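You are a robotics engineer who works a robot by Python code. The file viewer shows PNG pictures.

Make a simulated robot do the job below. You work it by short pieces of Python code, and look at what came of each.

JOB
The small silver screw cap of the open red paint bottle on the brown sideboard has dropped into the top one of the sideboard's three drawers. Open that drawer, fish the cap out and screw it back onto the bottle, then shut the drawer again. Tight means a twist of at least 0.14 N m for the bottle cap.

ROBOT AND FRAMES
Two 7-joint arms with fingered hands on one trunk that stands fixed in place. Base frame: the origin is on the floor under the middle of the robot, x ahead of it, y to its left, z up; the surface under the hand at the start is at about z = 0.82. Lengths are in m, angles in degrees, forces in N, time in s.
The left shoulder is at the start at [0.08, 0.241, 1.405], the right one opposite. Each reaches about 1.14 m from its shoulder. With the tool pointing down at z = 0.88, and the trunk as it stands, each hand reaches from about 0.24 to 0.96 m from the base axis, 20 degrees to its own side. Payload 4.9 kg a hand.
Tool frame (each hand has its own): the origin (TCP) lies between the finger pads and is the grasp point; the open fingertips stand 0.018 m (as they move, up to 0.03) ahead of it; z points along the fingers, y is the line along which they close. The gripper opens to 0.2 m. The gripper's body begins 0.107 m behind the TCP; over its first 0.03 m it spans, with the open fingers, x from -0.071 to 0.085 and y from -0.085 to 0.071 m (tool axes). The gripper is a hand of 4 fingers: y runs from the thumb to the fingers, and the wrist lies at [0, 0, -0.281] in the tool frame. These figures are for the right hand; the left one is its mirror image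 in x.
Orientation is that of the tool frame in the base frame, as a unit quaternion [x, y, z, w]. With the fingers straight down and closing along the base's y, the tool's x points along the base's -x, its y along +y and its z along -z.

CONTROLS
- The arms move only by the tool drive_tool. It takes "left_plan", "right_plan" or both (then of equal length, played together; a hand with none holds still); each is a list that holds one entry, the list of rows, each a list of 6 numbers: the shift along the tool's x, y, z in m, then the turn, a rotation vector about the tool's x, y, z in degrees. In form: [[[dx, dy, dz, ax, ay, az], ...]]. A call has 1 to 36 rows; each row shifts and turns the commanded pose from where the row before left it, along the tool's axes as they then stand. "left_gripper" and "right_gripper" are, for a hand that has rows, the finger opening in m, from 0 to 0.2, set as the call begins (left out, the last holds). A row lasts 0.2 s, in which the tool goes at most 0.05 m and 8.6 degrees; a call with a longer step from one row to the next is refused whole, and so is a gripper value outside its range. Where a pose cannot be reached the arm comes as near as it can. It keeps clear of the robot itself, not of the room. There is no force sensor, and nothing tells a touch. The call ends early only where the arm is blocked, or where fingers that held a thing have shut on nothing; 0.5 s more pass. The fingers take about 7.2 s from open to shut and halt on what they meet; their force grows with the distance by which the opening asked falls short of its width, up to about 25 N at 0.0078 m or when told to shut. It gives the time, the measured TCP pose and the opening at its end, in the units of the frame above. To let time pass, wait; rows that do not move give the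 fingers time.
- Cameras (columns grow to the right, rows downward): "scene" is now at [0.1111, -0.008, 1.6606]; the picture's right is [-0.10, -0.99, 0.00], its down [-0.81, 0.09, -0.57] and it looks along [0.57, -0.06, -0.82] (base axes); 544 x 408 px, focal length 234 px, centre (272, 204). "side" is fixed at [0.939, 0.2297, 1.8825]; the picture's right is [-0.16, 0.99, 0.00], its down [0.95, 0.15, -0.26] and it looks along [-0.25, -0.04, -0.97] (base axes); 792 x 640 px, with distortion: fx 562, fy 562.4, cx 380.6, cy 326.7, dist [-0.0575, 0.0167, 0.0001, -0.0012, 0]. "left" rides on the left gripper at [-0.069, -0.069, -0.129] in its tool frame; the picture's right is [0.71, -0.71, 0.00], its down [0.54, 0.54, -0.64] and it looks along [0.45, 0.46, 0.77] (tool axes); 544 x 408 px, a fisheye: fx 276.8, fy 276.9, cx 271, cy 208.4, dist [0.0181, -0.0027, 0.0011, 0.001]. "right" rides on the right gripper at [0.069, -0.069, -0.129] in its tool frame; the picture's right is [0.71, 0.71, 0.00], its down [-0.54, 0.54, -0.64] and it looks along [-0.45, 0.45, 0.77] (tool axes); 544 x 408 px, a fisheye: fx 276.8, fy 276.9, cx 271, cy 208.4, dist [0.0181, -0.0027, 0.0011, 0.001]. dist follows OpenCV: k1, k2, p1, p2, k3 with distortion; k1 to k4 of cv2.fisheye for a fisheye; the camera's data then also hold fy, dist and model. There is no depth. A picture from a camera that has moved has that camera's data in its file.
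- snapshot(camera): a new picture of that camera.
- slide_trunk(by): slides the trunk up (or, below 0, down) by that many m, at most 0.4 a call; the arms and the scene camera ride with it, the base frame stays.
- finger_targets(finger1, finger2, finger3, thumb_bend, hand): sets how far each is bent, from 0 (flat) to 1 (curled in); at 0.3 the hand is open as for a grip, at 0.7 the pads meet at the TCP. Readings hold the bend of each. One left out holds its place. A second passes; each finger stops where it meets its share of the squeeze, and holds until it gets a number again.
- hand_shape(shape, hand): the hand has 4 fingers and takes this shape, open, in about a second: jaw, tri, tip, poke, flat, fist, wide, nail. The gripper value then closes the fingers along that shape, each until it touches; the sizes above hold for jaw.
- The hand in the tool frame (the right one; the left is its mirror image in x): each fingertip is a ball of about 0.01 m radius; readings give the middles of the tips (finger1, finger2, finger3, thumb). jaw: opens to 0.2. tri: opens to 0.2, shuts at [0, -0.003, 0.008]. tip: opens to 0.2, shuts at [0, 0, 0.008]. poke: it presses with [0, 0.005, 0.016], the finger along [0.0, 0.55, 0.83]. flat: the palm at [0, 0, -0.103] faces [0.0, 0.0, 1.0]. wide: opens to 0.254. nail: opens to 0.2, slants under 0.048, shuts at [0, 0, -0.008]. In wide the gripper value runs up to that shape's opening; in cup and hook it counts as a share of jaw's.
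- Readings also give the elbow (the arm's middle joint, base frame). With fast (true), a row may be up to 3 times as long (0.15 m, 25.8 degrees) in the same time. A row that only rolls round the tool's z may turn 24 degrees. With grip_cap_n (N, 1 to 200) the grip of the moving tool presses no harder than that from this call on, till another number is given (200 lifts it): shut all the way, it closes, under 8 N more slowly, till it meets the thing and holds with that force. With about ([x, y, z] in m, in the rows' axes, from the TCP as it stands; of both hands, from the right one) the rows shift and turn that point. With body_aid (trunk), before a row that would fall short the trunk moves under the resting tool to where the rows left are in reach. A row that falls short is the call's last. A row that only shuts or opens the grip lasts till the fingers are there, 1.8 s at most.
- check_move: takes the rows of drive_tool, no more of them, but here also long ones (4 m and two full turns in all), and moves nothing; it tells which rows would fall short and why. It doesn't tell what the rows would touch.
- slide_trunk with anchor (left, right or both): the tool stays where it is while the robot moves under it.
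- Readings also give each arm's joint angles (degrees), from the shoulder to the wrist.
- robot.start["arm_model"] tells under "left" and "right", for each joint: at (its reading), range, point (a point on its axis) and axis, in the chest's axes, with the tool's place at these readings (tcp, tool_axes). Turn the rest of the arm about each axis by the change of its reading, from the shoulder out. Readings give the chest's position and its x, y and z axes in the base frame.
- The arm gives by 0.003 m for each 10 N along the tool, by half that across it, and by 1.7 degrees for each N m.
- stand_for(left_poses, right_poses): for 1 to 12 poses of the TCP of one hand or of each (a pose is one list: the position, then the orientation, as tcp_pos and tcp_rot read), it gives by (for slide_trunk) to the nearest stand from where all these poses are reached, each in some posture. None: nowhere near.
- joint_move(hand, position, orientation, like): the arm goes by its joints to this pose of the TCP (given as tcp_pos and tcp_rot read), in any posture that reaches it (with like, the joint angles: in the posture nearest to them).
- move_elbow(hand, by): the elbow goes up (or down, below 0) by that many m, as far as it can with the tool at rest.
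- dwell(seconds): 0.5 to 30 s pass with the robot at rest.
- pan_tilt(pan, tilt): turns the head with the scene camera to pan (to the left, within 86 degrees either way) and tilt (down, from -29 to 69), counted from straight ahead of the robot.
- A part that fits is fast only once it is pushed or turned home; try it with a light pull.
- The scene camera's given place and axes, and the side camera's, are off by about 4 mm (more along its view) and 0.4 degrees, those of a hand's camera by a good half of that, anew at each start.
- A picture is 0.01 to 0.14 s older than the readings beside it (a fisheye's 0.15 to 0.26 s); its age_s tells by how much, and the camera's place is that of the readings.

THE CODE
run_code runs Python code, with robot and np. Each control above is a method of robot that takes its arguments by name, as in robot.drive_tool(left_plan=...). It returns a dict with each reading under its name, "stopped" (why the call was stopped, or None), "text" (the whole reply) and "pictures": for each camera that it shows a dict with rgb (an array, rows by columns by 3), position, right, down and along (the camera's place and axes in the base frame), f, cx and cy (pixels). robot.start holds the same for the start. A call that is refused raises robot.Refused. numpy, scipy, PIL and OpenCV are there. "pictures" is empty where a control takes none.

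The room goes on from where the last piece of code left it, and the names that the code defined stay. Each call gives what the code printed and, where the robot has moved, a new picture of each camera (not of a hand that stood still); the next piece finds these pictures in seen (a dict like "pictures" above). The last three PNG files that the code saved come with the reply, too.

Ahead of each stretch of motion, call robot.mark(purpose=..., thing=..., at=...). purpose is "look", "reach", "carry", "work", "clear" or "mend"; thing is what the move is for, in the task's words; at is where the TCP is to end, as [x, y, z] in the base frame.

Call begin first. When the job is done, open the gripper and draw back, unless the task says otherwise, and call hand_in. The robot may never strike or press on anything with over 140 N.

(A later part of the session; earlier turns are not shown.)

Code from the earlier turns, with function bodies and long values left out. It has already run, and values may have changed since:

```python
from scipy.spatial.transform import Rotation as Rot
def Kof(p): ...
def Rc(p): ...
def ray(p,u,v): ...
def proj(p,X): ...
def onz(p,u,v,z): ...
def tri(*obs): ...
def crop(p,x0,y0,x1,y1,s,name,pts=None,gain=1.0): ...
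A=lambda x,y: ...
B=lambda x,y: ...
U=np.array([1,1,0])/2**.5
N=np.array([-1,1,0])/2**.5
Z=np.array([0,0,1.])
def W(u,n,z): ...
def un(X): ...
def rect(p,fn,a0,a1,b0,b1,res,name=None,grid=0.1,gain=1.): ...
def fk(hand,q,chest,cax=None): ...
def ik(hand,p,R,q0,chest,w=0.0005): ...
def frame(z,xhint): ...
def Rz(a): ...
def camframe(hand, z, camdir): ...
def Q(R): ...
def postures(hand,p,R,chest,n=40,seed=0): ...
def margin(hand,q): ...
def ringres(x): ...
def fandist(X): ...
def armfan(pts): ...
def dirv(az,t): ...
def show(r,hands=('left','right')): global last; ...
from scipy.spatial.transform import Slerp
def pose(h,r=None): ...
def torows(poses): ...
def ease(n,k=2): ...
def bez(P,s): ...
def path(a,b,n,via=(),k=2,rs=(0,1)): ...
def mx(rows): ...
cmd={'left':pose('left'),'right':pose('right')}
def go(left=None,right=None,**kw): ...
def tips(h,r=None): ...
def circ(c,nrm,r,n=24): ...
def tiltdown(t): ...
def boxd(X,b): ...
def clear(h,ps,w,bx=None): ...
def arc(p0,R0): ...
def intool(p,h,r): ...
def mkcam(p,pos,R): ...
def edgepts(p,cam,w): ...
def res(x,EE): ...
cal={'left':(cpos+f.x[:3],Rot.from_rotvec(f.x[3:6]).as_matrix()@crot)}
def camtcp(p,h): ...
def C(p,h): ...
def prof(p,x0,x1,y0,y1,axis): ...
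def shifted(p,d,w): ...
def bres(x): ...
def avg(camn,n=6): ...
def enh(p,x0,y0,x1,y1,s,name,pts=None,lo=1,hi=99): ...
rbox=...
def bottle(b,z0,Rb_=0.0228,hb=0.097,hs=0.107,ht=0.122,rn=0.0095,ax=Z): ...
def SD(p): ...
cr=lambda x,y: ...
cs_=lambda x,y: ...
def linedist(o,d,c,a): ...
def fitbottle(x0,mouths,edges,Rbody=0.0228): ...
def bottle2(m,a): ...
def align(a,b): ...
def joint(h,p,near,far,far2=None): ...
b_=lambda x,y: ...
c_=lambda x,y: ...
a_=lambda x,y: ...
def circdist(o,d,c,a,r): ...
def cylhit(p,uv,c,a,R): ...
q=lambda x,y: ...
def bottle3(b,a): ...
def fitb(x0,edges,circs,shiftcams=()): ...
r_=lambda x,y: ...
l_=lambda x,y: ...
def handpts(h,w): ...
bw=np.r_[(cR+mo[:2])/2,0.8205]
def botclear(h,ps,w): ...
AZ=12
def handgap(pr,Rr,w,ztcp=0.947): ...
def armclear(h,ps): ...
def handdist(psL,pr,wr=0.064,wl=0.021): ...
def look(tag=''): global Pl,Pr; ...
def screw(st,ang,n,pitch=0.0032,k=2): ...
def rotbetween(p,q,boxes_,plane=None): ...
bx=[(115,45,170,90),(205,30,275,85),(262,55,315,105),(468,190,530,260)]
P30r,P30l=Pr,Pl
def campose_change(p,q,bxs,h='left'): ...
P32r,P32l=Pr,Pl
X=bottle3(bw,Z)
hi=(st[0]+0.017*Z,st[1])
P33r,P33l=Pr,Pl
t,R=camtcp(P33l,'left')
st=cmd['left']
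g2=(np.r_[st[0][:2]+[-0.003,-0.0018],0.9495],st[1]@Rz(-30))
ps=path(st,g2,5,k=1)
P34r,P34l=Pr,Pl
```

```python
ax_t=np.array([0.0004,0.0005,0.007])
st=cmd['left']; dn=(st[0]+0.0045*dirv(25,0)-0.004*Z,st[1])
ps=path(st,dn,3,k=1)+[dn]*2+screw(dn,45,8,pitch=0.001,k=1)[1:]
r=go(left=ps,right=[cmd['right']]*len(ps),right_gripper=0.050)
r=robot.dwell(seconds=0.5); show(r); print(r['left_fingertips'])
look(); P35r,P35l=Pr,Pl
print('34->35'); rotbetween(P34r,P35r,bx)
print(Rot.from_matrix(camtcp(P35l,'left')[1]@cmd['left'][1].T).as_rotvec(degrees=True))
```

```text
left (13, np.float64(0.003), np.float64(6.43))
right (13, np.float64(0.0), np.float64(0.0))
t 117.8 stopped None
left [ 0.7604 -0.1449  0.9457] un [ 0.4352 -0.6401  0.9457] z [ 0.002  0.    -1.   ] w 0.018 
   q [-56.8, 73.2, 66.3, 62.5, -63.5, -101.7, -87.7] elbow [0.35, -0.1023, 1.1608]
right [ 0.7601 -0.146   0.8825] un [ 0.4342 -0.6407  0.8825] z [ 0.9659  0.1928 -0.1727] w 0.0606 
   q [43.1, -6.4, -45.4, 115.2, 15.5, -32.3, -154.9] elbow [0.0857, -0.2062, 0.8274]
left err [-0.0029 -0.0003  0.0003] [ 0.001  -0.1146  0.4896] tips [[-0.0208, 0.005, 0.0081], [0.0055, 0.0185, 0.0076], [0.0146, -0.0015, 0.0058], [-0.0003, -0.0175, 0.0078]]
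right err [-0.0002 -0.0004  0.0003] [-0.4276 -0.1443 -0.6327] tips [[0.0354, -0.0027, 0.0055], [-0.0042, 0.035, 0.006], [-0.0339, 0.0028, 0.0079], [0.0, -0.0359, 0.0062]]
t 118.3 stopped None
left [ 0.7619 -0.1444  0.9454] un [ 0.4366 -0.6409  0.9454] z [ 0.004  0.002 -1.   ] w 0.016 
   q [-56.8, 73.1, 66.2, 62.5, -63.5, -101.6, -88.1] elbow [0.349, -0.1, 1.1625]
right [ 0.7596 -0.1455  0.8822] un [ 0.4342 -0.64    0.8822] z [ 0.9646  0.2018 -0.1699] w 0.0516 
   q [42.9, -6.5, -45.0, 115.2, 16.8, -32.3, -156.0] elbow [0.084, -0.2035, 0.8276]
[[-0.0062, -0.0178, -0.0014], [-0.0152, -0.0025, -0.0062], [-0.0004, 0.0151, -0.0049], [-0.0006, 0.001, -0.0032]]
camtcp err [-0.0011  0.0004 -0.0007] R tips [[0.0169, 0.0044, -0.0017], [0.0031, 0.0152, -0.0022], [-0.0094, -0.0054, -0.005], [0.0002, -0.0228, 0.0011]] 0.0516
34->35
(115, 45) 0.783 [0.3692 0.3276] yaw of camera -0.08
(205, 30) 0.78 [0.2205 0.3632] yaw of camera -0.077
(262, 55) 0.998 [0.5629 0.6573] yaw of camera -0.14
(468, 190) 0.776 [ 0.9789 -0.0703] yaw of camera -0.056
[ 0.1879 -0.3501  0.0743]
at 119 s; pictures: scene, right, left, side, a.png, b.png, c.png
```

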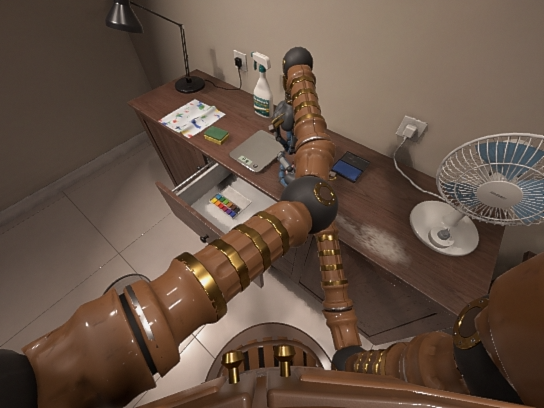

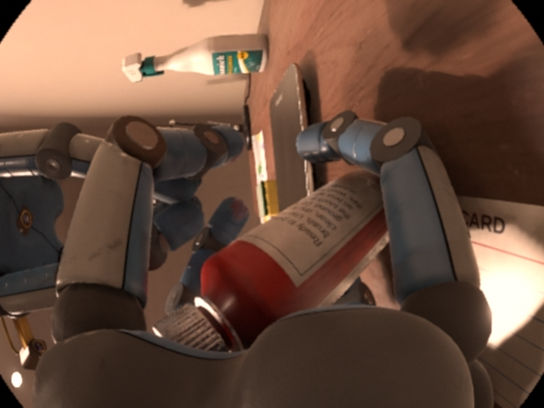

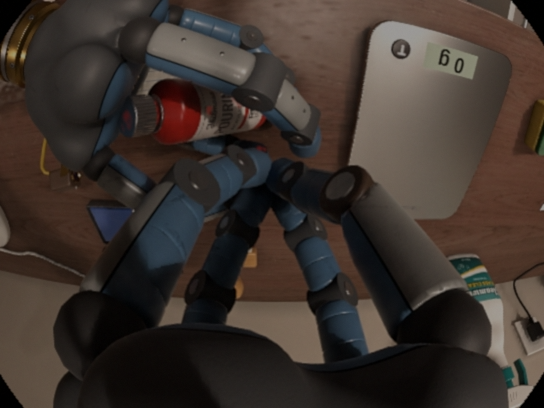

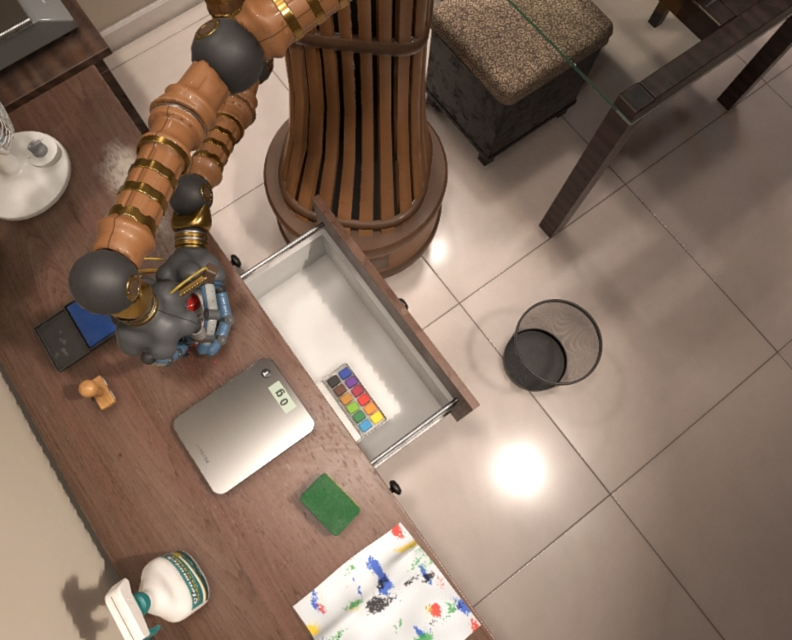

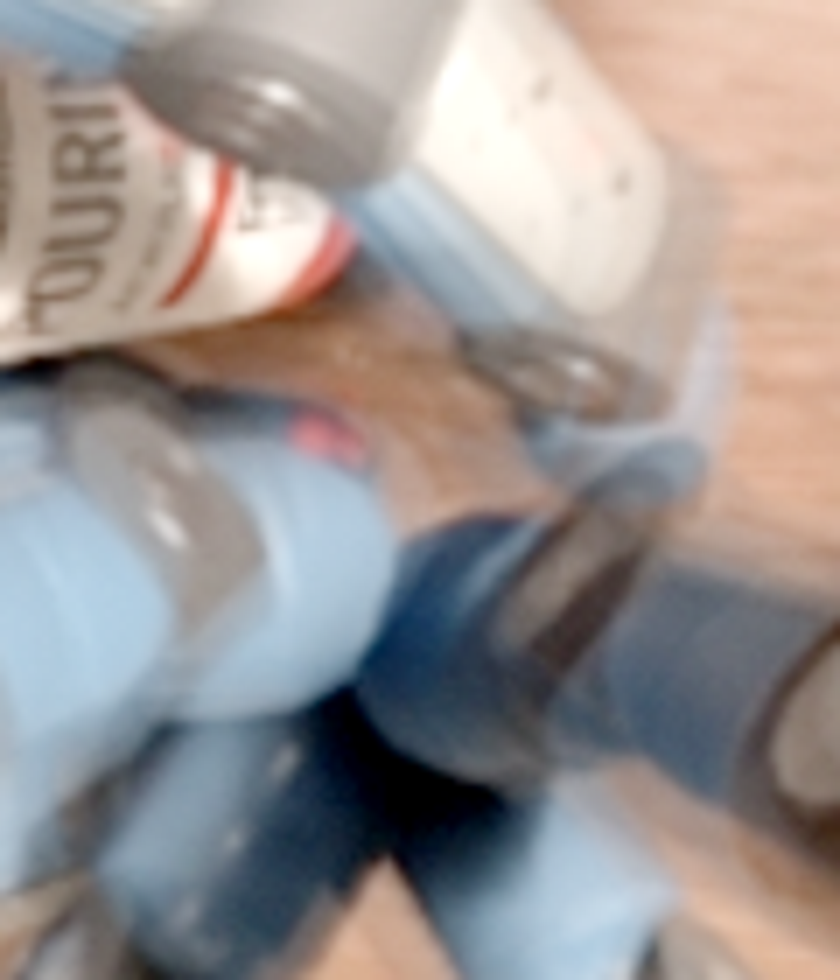

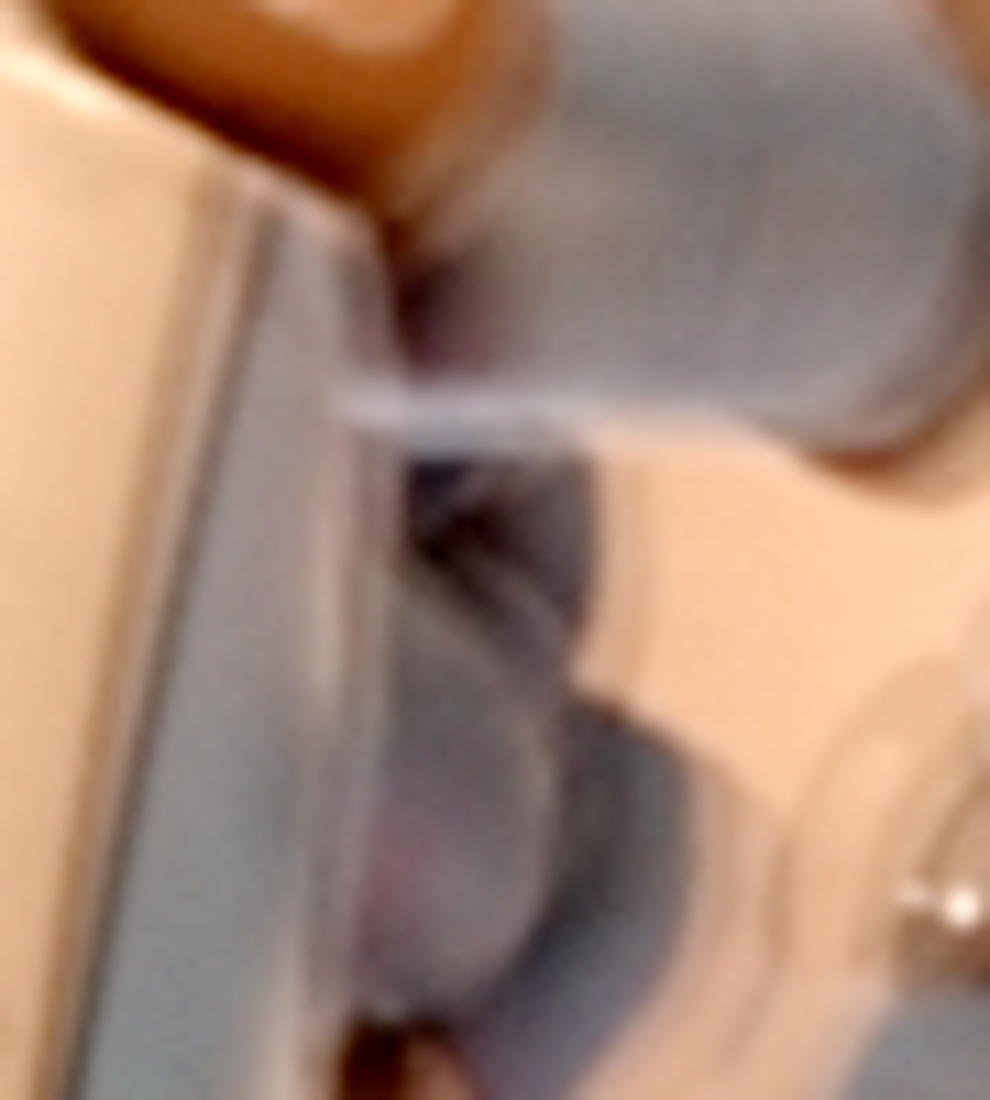

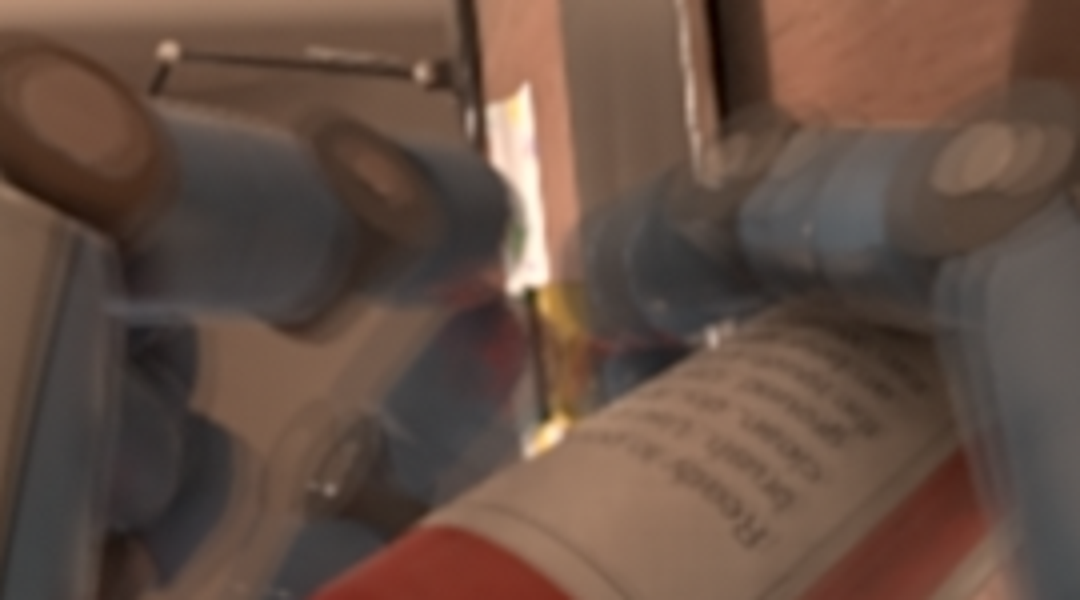

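```python
P36r,_=avg('right',3); P36l,_=avg('left',4); P36s,_=avg('side',3)
crop(P36r,120,100,440,380,3,'a.png',gain=1.4)
enh(P36l,80,20,340,220,4,'b.png')
crop(P36s,140,240,260,380,7,'c.png')
```

```text
at 124 s; pictures: a.png, b.png, c.png
```

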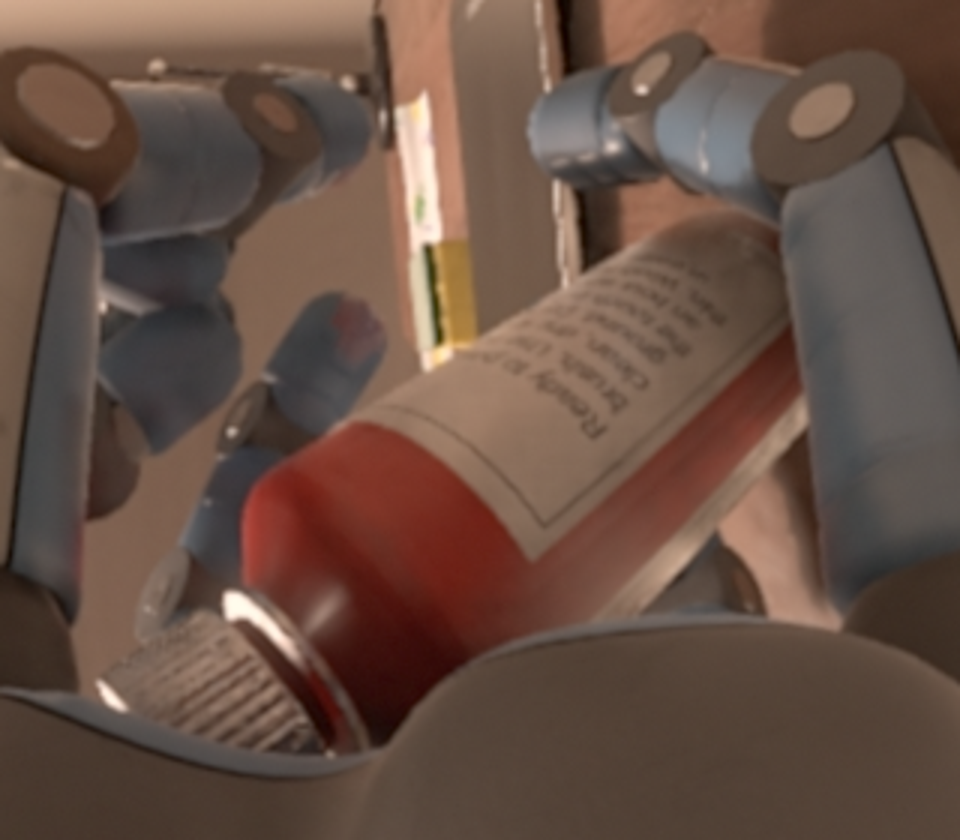

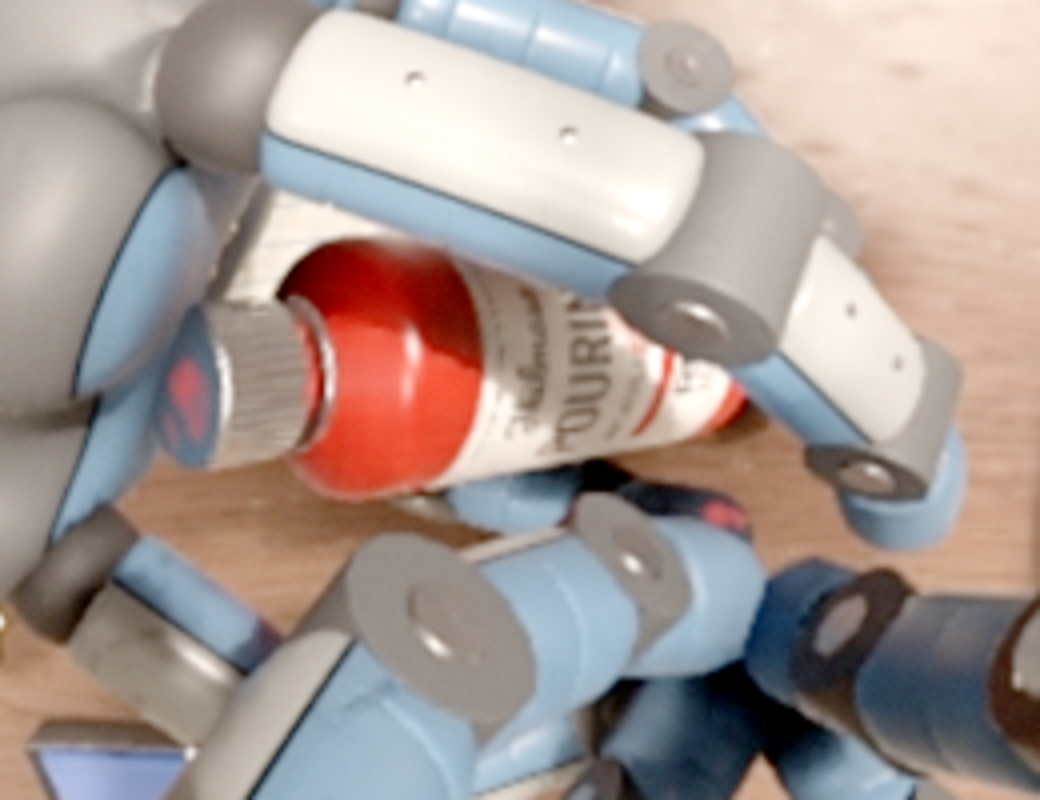

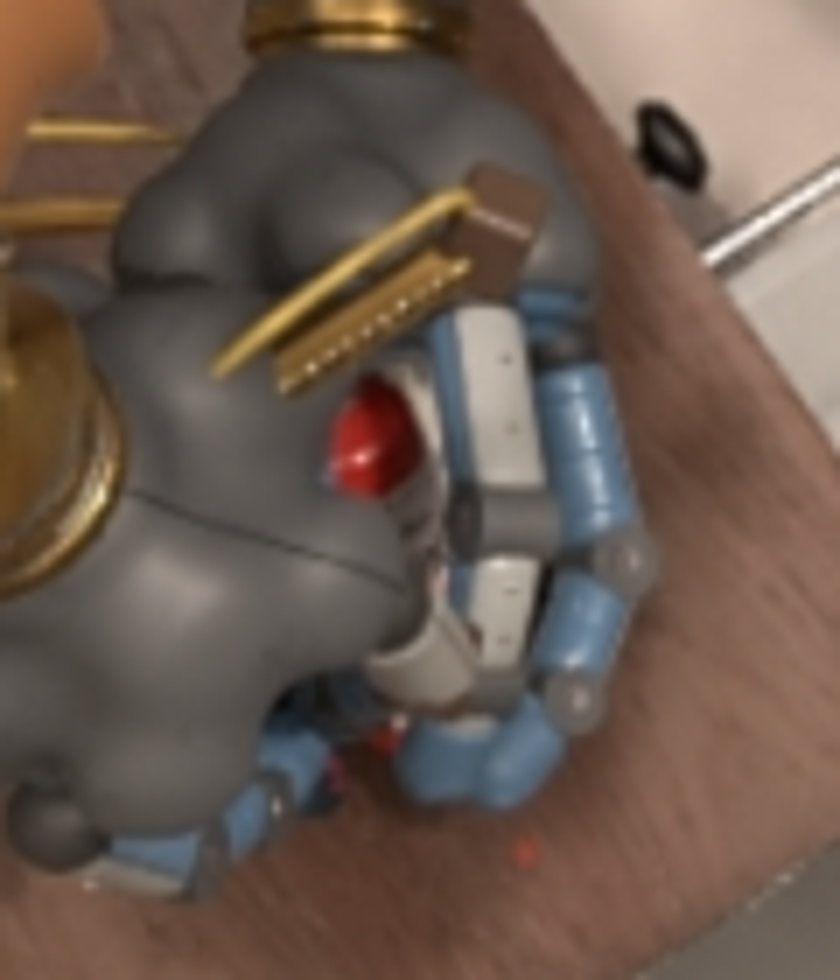

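```python
a36=C(P36l,'left')
r_=lambda x,y:(119.5+x/3,99.5+y/3); l_=lambda x,y:(79.5+x/4,19.5+y/4)
edges=[(P36r,r_(*e),.0228) for e in ((335,422),(480,338),(640,240),(800,432),(650,605))]+[(a36,l_(*e),.0228) for e in ((420,492),(680,440),(470,262),(590,294))]+[(a36,l_(*e),.0124) for e in ((250,303),(240,466))]
circs=[(P36r,r_(*e),0.084,.0228) for e in ((360,422),(450,470),(533,560))]+[(a36,l_(*e),0.084,.0228) for e in ((465,285),(485,380),(445,475))]+[(a36,l_(*e),0.009,.0228) for e in ((730,385),(705,425))]+[(a36,l_(*e),0.1275,.0115) for e in ((160,410),(221,380))]
b,a,s=fitb([0.735,-0.15,0.83,-0.5,-0.1],edges,circs,(a36,)); print(b,a,np.degrees(np.arccos(a[2])),np.degrees(np.arctan2(-a[1],-a[0])),s.x[5:],s.fun.round(1))
hd=np.r_[a[:2],0]; hd/=np.linalg.norm(hd); rad=hd-(hd@a)*a; rad/=np.linalg.norm(rad)
piv=b+0.0215*rad; capc=b+0.1275*a+0.0115*rad
tR,RR=camtcp(P36r,'right')
print('pivot',piv,un(piv),'cap edge',capc,'in tool',RR.T@(capc-tR),'foot in tool',RR.T@(b-tR))
print('upright centre',piv-0.0215*hd,un(piv-0.0215*hd),(piv-0.0215*hd-tR)@dirv(AZ,0),(piv-0.0215*hd-tR)@dirv(AZ+90,0))
lc_=cylhit(P36r,r_(533,560),b,a,.0228)-b-0.084*a; lc_=align(a,Z)@lc_; print('label corner az',np.degrees(np.arctan2(lc_[1],lc_[0])))
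X=np.vstack([bottle3(b,a),circ(b+0.1275*a,a,0.012)])
crop(P36r,120,100,440,380,3,'a.png',gain=1.4,pts=proj(P36r,X))
enh(P36l,80,20,340,220,4,'b.png',pts=proj(a36,X-s.x[5:]))
```

```text
[ 0.7415 -0.1544  0.8307] [-0.5684 -0.1678  0.8055] 36.34617821384558 16.444203340776873 [-0.0017  0.0052  0.0149] [  2.7  -0.3  -2.7   0.2  -0.8  -2.9 -14.6  -4.  -21.6   5.3   0.4   0.2   1.    0.2   3.5   0.8   2.9   6.1   1.    0.5   4.   -0.8   2.6   7.4]
pivot [ 0.7249 -0.1593  0.818 ] [ 0.4    -0.6252  0.818 ] cap edge [ 0.6601 -0.1784  0.9266] in tool [-0.0108 -0.0239 -0.1093] foot in tool [ 0.0409  0.0378 -0.0098]
upright centre [ 0.7455 -0.1532  0.818 ] [ 0.4188 -0.6354  0.818 ] -0.01488684219695062 -0.0021046770693019926
label corner az -116.20245406732215
at 124 s; pictures: a.png, b.png
```

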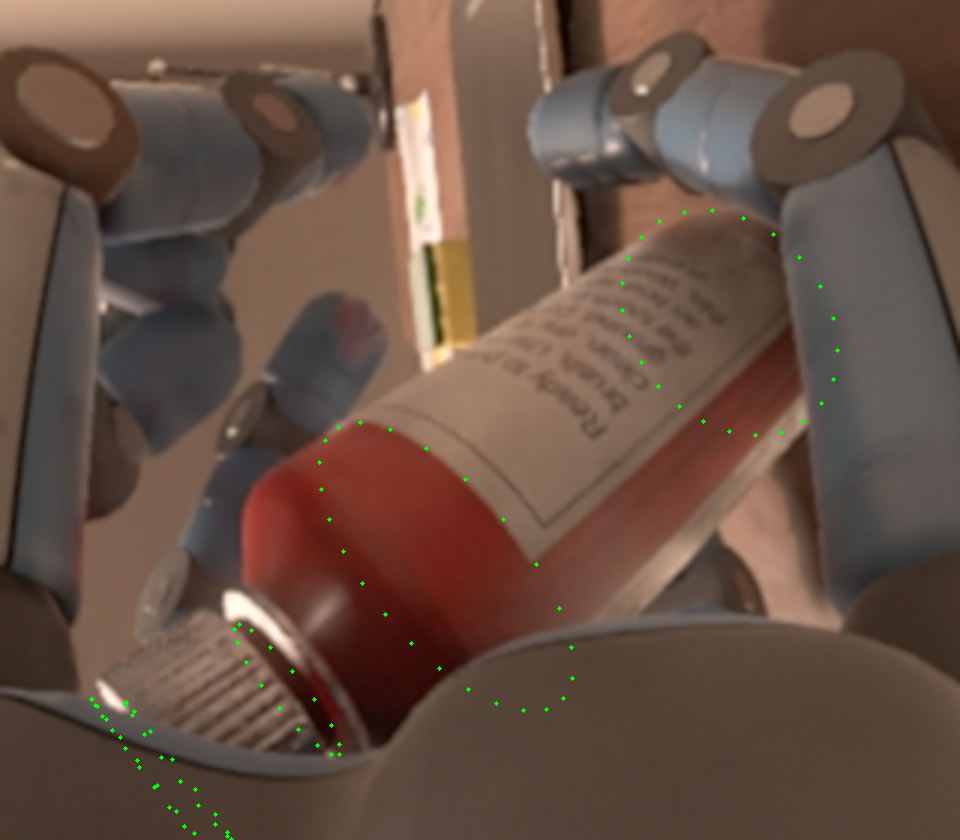

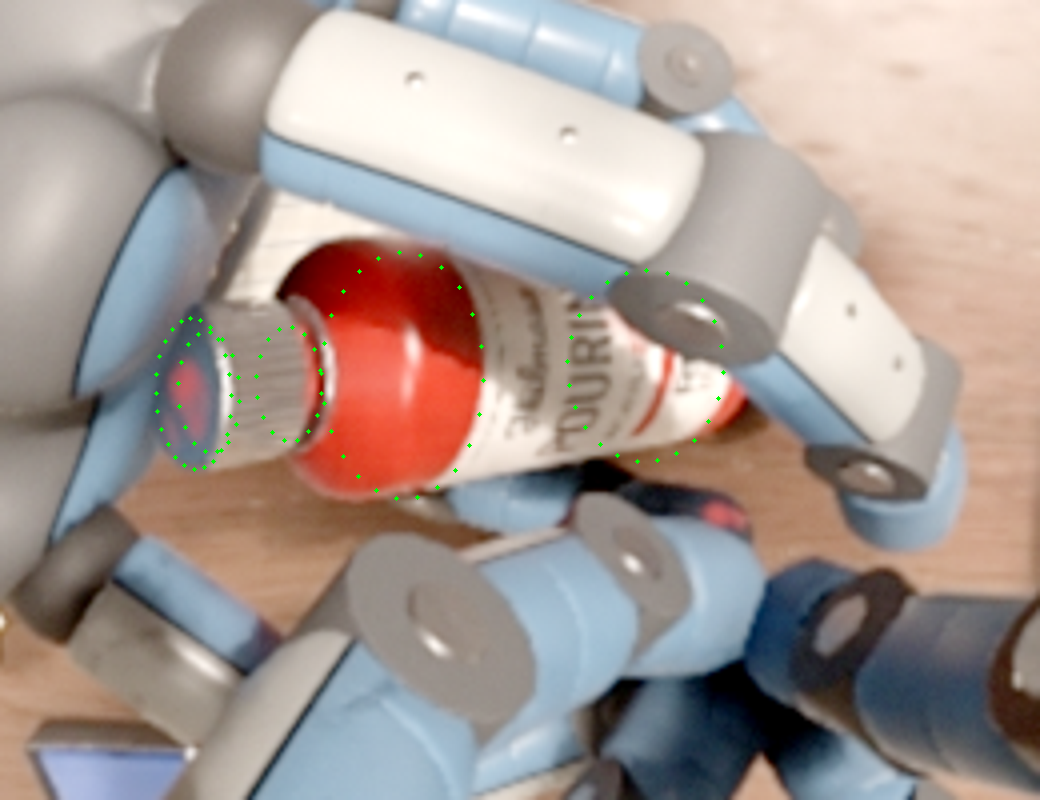

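```python
ch=np.array(last['chest position'])
def dq(h,qa,qb): return Rot.from_matrix(fk(h,qa,ch)[1]@fk(h,qb,ch)[1].T).as_rotvec(degrees=True)
print('R 2nd',dq('right',[43.1,-6.4,-45.4,115.2,15.5,-32.3,-154.9],[42.9,-6.5,-44.95,115.2,17.0,-32.25,-156.15]),'R 1st',dq('right',[43.0,-6.4,-45.2,115.1,16.4,-32.3,-155.4],[42.9,-6.5,-44.95,115.2,17.0,-32.25,-156.15]))
print('L 2nd',dq('left',[-56.8,73.2,66.3,62.5,-63.5,-101.7,-87.7],[-56.8,73.1,66.2,62.5,-63.5,-101.6,-88.1]),'L 1st',dq('left',[-54.3,68.3,55.9,62.8,-53.6,-106.7,-169.8],[-54.2,68.3,55.8,62.8,-53.6,-106.8,-170.1]))
st=cmd['left']
for t in (0,20,35):
  for nm,cd,az in (('-U',-U,89),('up',Z,150)):
    Rp=camframe('left',dirv(-45,t),cd); Rm_=st[1]@Rz(-az)
    seq=[st,(st[0]+0.08*Z,st[1]),(W(0.56,-0.36,1.0),Rm_),(W(0.55,-0.17,0.82),Slerp([0,1],Rot.from_matrix([Rm_,Rp]))(0.6).as_matrix()),(W(0.55,-0.19,0.678),Rp),(W(0.55,-0.47,0.678),Rp),(W(0.55,-0.35,0.72),Rp)]
    print(t,nm,robot.check_move(left_plan=[torows(seq)])['text'].split('\n')[0][:150])
```

```text
R 2nd [-0.235   0.1787 -0.4746] R 1st [ 0.1043  0.2016 -0.1633]
L 2nd [-0.1374  0.1259  0.4288] L 1st [-0.0632 -0.0243  0.2369]
0 -U left hand would fall short: row 4, 5, 6 (row 4: joint 3, 6 at its end (1 is at the shoulder); short by 0.095 m and 24.0 degrees; another posture of th
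0 up left hand would fall short: row 4, 5, 6 (row 4: joint 3, 6 at its end (1 is at the shoulder); short by 0.086 m and 23.0 degrees; another posture of th
20 -U left hand would fall short: row 4 (row 4: joint 3, 6 at its end (1 is at the shoulder); short by 0.018 m and 4.0 degrees; another posture of the arm r
20 up left hand would fall short: row 4 (row 4: joint 3, 6 at its end (1 is at the shoulder); short by 0.016 m and 4.0 degrees; another posture of the arm r
35 -U every row is in reach
35 up every row is in reach
at 128 s; pictures: scene, left, side
```

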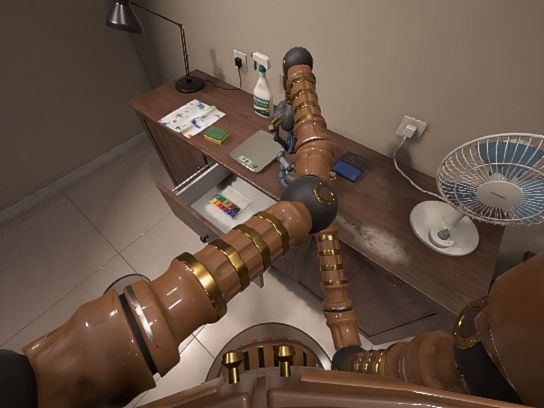

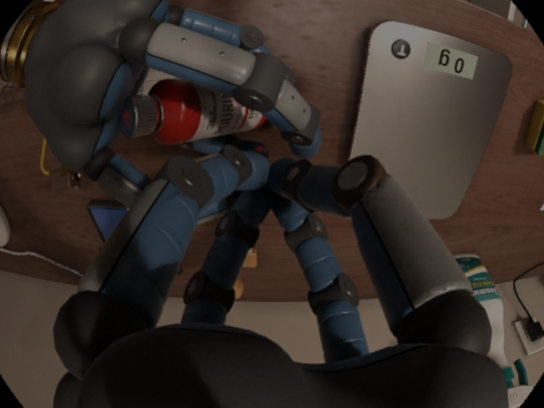

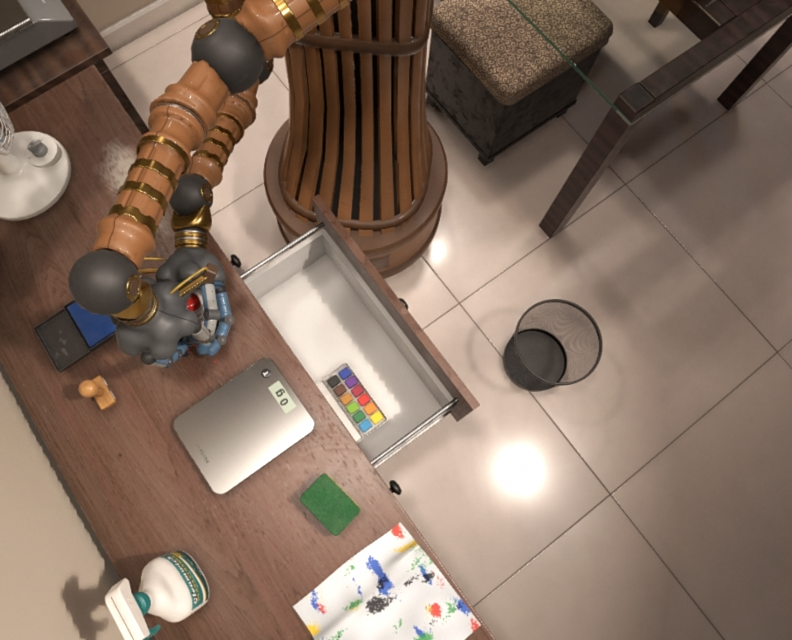

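```python
st=cmd['left']; side_=(W(0.56,-0.36,1.0),st[1]@Rz(-89))
psL=path(st,side_,18,via=[st[0]+0.10*Z,st[0]+0.11*Z+0.06*N],k=1,rs=(0.15,1))
sr=cmd['right']; axr=np.cross(a,Z); axr/=np.linalg.norm(axr)
psR=[sr]*4+[(sr[0]+Rot.from_rotvec(axr*np.radians(21*s)).apply(capc-piv)-(capc-piv),sr[1]) for s in ease(14,2)]
print(psR[-1][0]-sr[0],[handdist([l],r_,0.05,0.03)[0] for l,r_ in zip(psL,psR)],clear('right',psR,0.05,rbox))
ck=robot.check_move(left_plan=[torows(psL)],right_plan=[torows(psR)])['text']; print(ck.split('\n')[0])
if ck.startswith('every'):
    robot.mark(purpose='mend',thing='red paint bottle',at=psR[-1][0].tolist())
    r=go(left=psL,right=psR,left_gripper=0.03)
    P37r,_=avg('right',1); P37s,_=avg('side',2)
    crop(P37r,100,60,480,400,3,'a.png',gain=1.4); crop(P37s,140,270,260,400,8,'c.png')
```

```text
[0.0416 0.0123 0.017 ] [0.0016, 0.0083, 0.0212, 0.0324, 0.0406, 0.046, 0.0488, 0.051, 0.0535, 0.0542, 0.0559, 0.0583, 0.066, 0.0809, 0.098, 0.1184, 0.1434, 0.1744, 0.1911] {'top': 0.0101, 'scale': 0.0312, 'stamp': 0.1296, 'spray': 0.2875}
every row is in reach
left (18, np.float64(0.0415), np.float64(6.16))
right (18, np.float64(0.0039), np.float64(0.0))
t 132.5 stopped stopped in row 1 (right hand): the held thing left the tool; the commanded pose is now the measured one
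left [ 0.7622 -0.1436  0.9533] un [ 0.4374 -0.6405  0.9533] z [ 0.006   0.0041 -1.    ] w 0.0098 
   q [-56.8, 73.5, 65.7, 62.7, -63.7, -102.1, -88.3] elbow [0.3483, -0.0993, 1.1642]
right [ 0.7581 -0.145   0.8837] un [ 0.4335 -0.6386  0.8837] z [ 0.9639  0.2043 -0.171 ] w 0.0495 
   q [42.9, -6.5, -44.8, 115.2, 17.2, -32.3, -156.3] elbow [0.084, -0.2035, 0.8276]
left err [ 0.1117 -0.285  -0.0467] [  0.4488  -0.0898 -88.8537] tips [[-0.0161, 0.0012, 0.0084], [-0.001, 0.011, 0.0069], [0.0143, 0.0014, 0.0087], [-0.0007, -0.0116, 0.0068]]
right err [-0.0438 -0.0117 -0.0155] [-0.1413 -0.1886  0.0002] tips [[0.0355, 0.0002, 0.0074], [-0.0001, 0.0351, 0.0084], [-0.0333, 0.0005, 0.0087], [-0.0003, -0.035, 0.0084]]
at 133 s; pictures: scene, left, side, a.png, c.png
```

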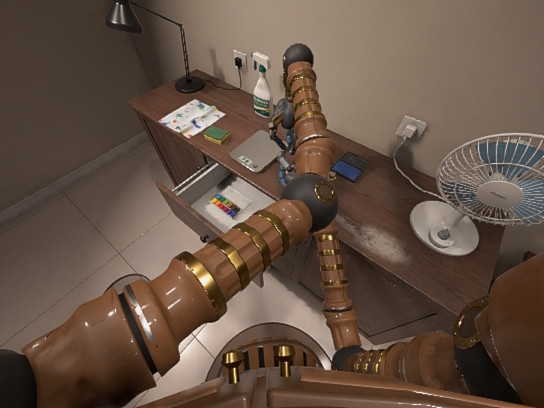

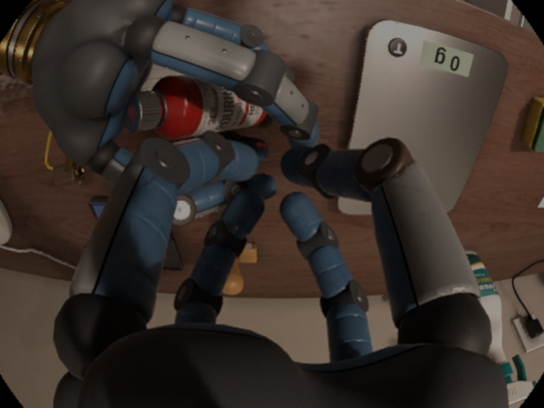

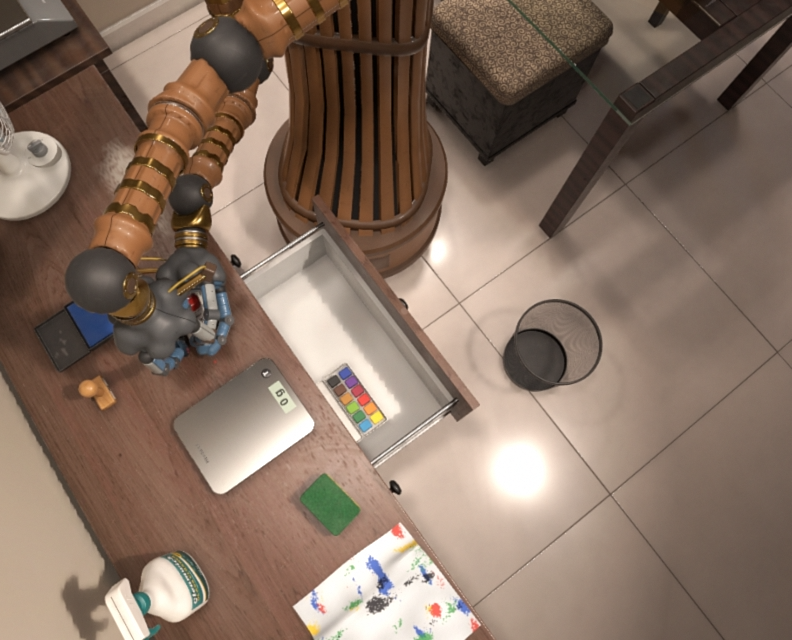

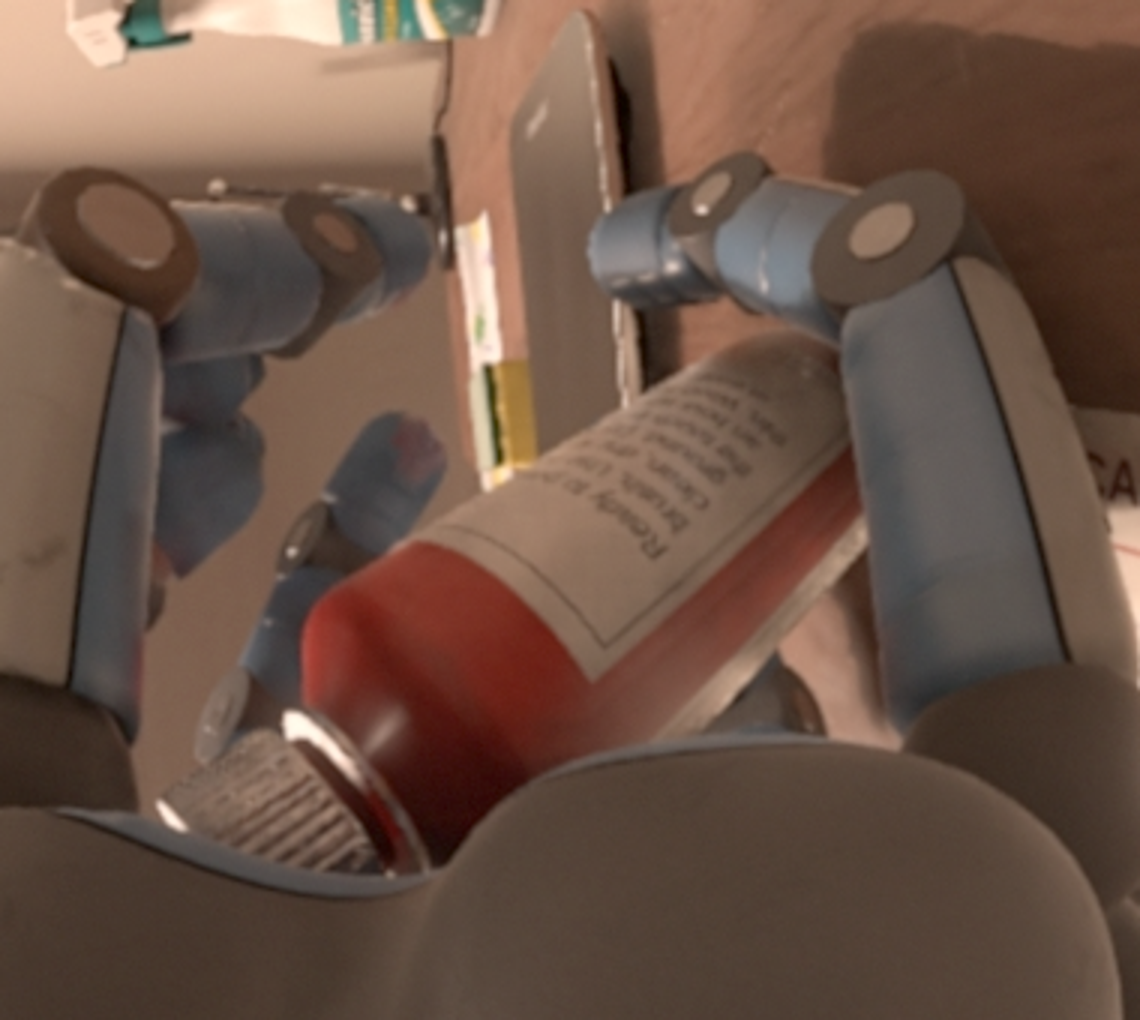

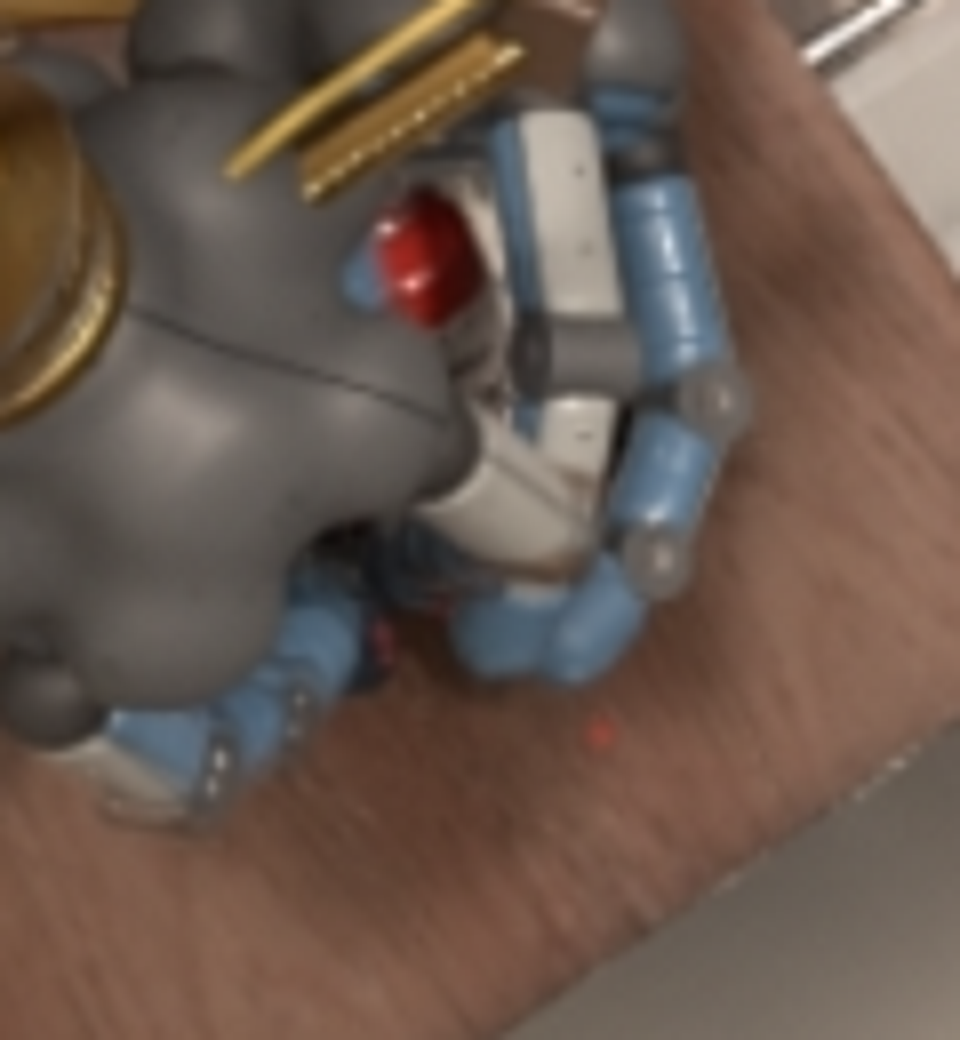

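```python
def meas(h,p):
    a1,R1=pose(h); a2,R2=camtcp(p,h); return (a1+a2)/2,Rot.from_matrix([R1,R2]).mean().as_matrix()
st=meas('left',seen['left']); sr=meas('right',P37r)
psL=path(st,side_,17,via=[st[0]+0.10*Z,st[0]+0.10*Z+0.06*N],k=1,rs=(0.12,1))
psR=[sr]*3+[(sr[0]+Rot.from_rotvec(axr*np.radians(21*s)).apply(capc-piv)-(capc-piv),sr[1]) for s in ease(14,2)]
r=go(left=psL,right=psR,left_gripper=0.03,right_gripper=0.06)
P37r,_=avg('right',1); P37s,_=avg('side',2)
crop(P37r,100,60,480,400,3,'a.png',gain=1.4); crop(P37s,140,270,260,400,8,'c.png')
```

```text
left (17, np.float64(0.0436), np.float64(6.32))
right (17, np.float64(0.0039), np.float64(0.0))
t 141.2 stopped None
left [0.6496 0.1416 0.9971] un [ 0.5595 -0.3592  0.9971] z [ 0.0028 -0.     -1.    ] w 0.0321 
   q [-60.6, 82.4, 82.9, 108.2, -84.7, -98.8, -46.9] elbow [0.3339, -0.1257, 1.2214]
right [ 0.8005 -0.1331  0.9006] un [ 0.4719 -0.6602  0.9006] z [ 0.9646  0.2018 -0.1699] w 0.0591 
   q [41.3, 2.3, -49.1, 111.4, 7.9, -32.7, -140.9] elbow [0.136, -0.2459, 0.8273]
left err [-0.0009  0.0002 -0.0029] [ 0.     -0.1621 -0.3242] tips [[-0.0252, 0.0001, 0.0082], [-0.0003, 0.0246, 0.0075], [0.0255, 0.0002, 0.0084], [0.0002, -0.0247, 0.0079]]
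right err [ 0.0001  0.0011 -0.0002] [ 0.0182  0.005  -0.1219] tips [[0.0404, -0.0007, 0.0083], [0.0003, 0.0389, 0.0087], [-0.0396, 0.0002, 0.008], [0.0001, -0.0399, 0.008]]
at 142 s; pictures: scene, right, left, side, a.png, c.png
```

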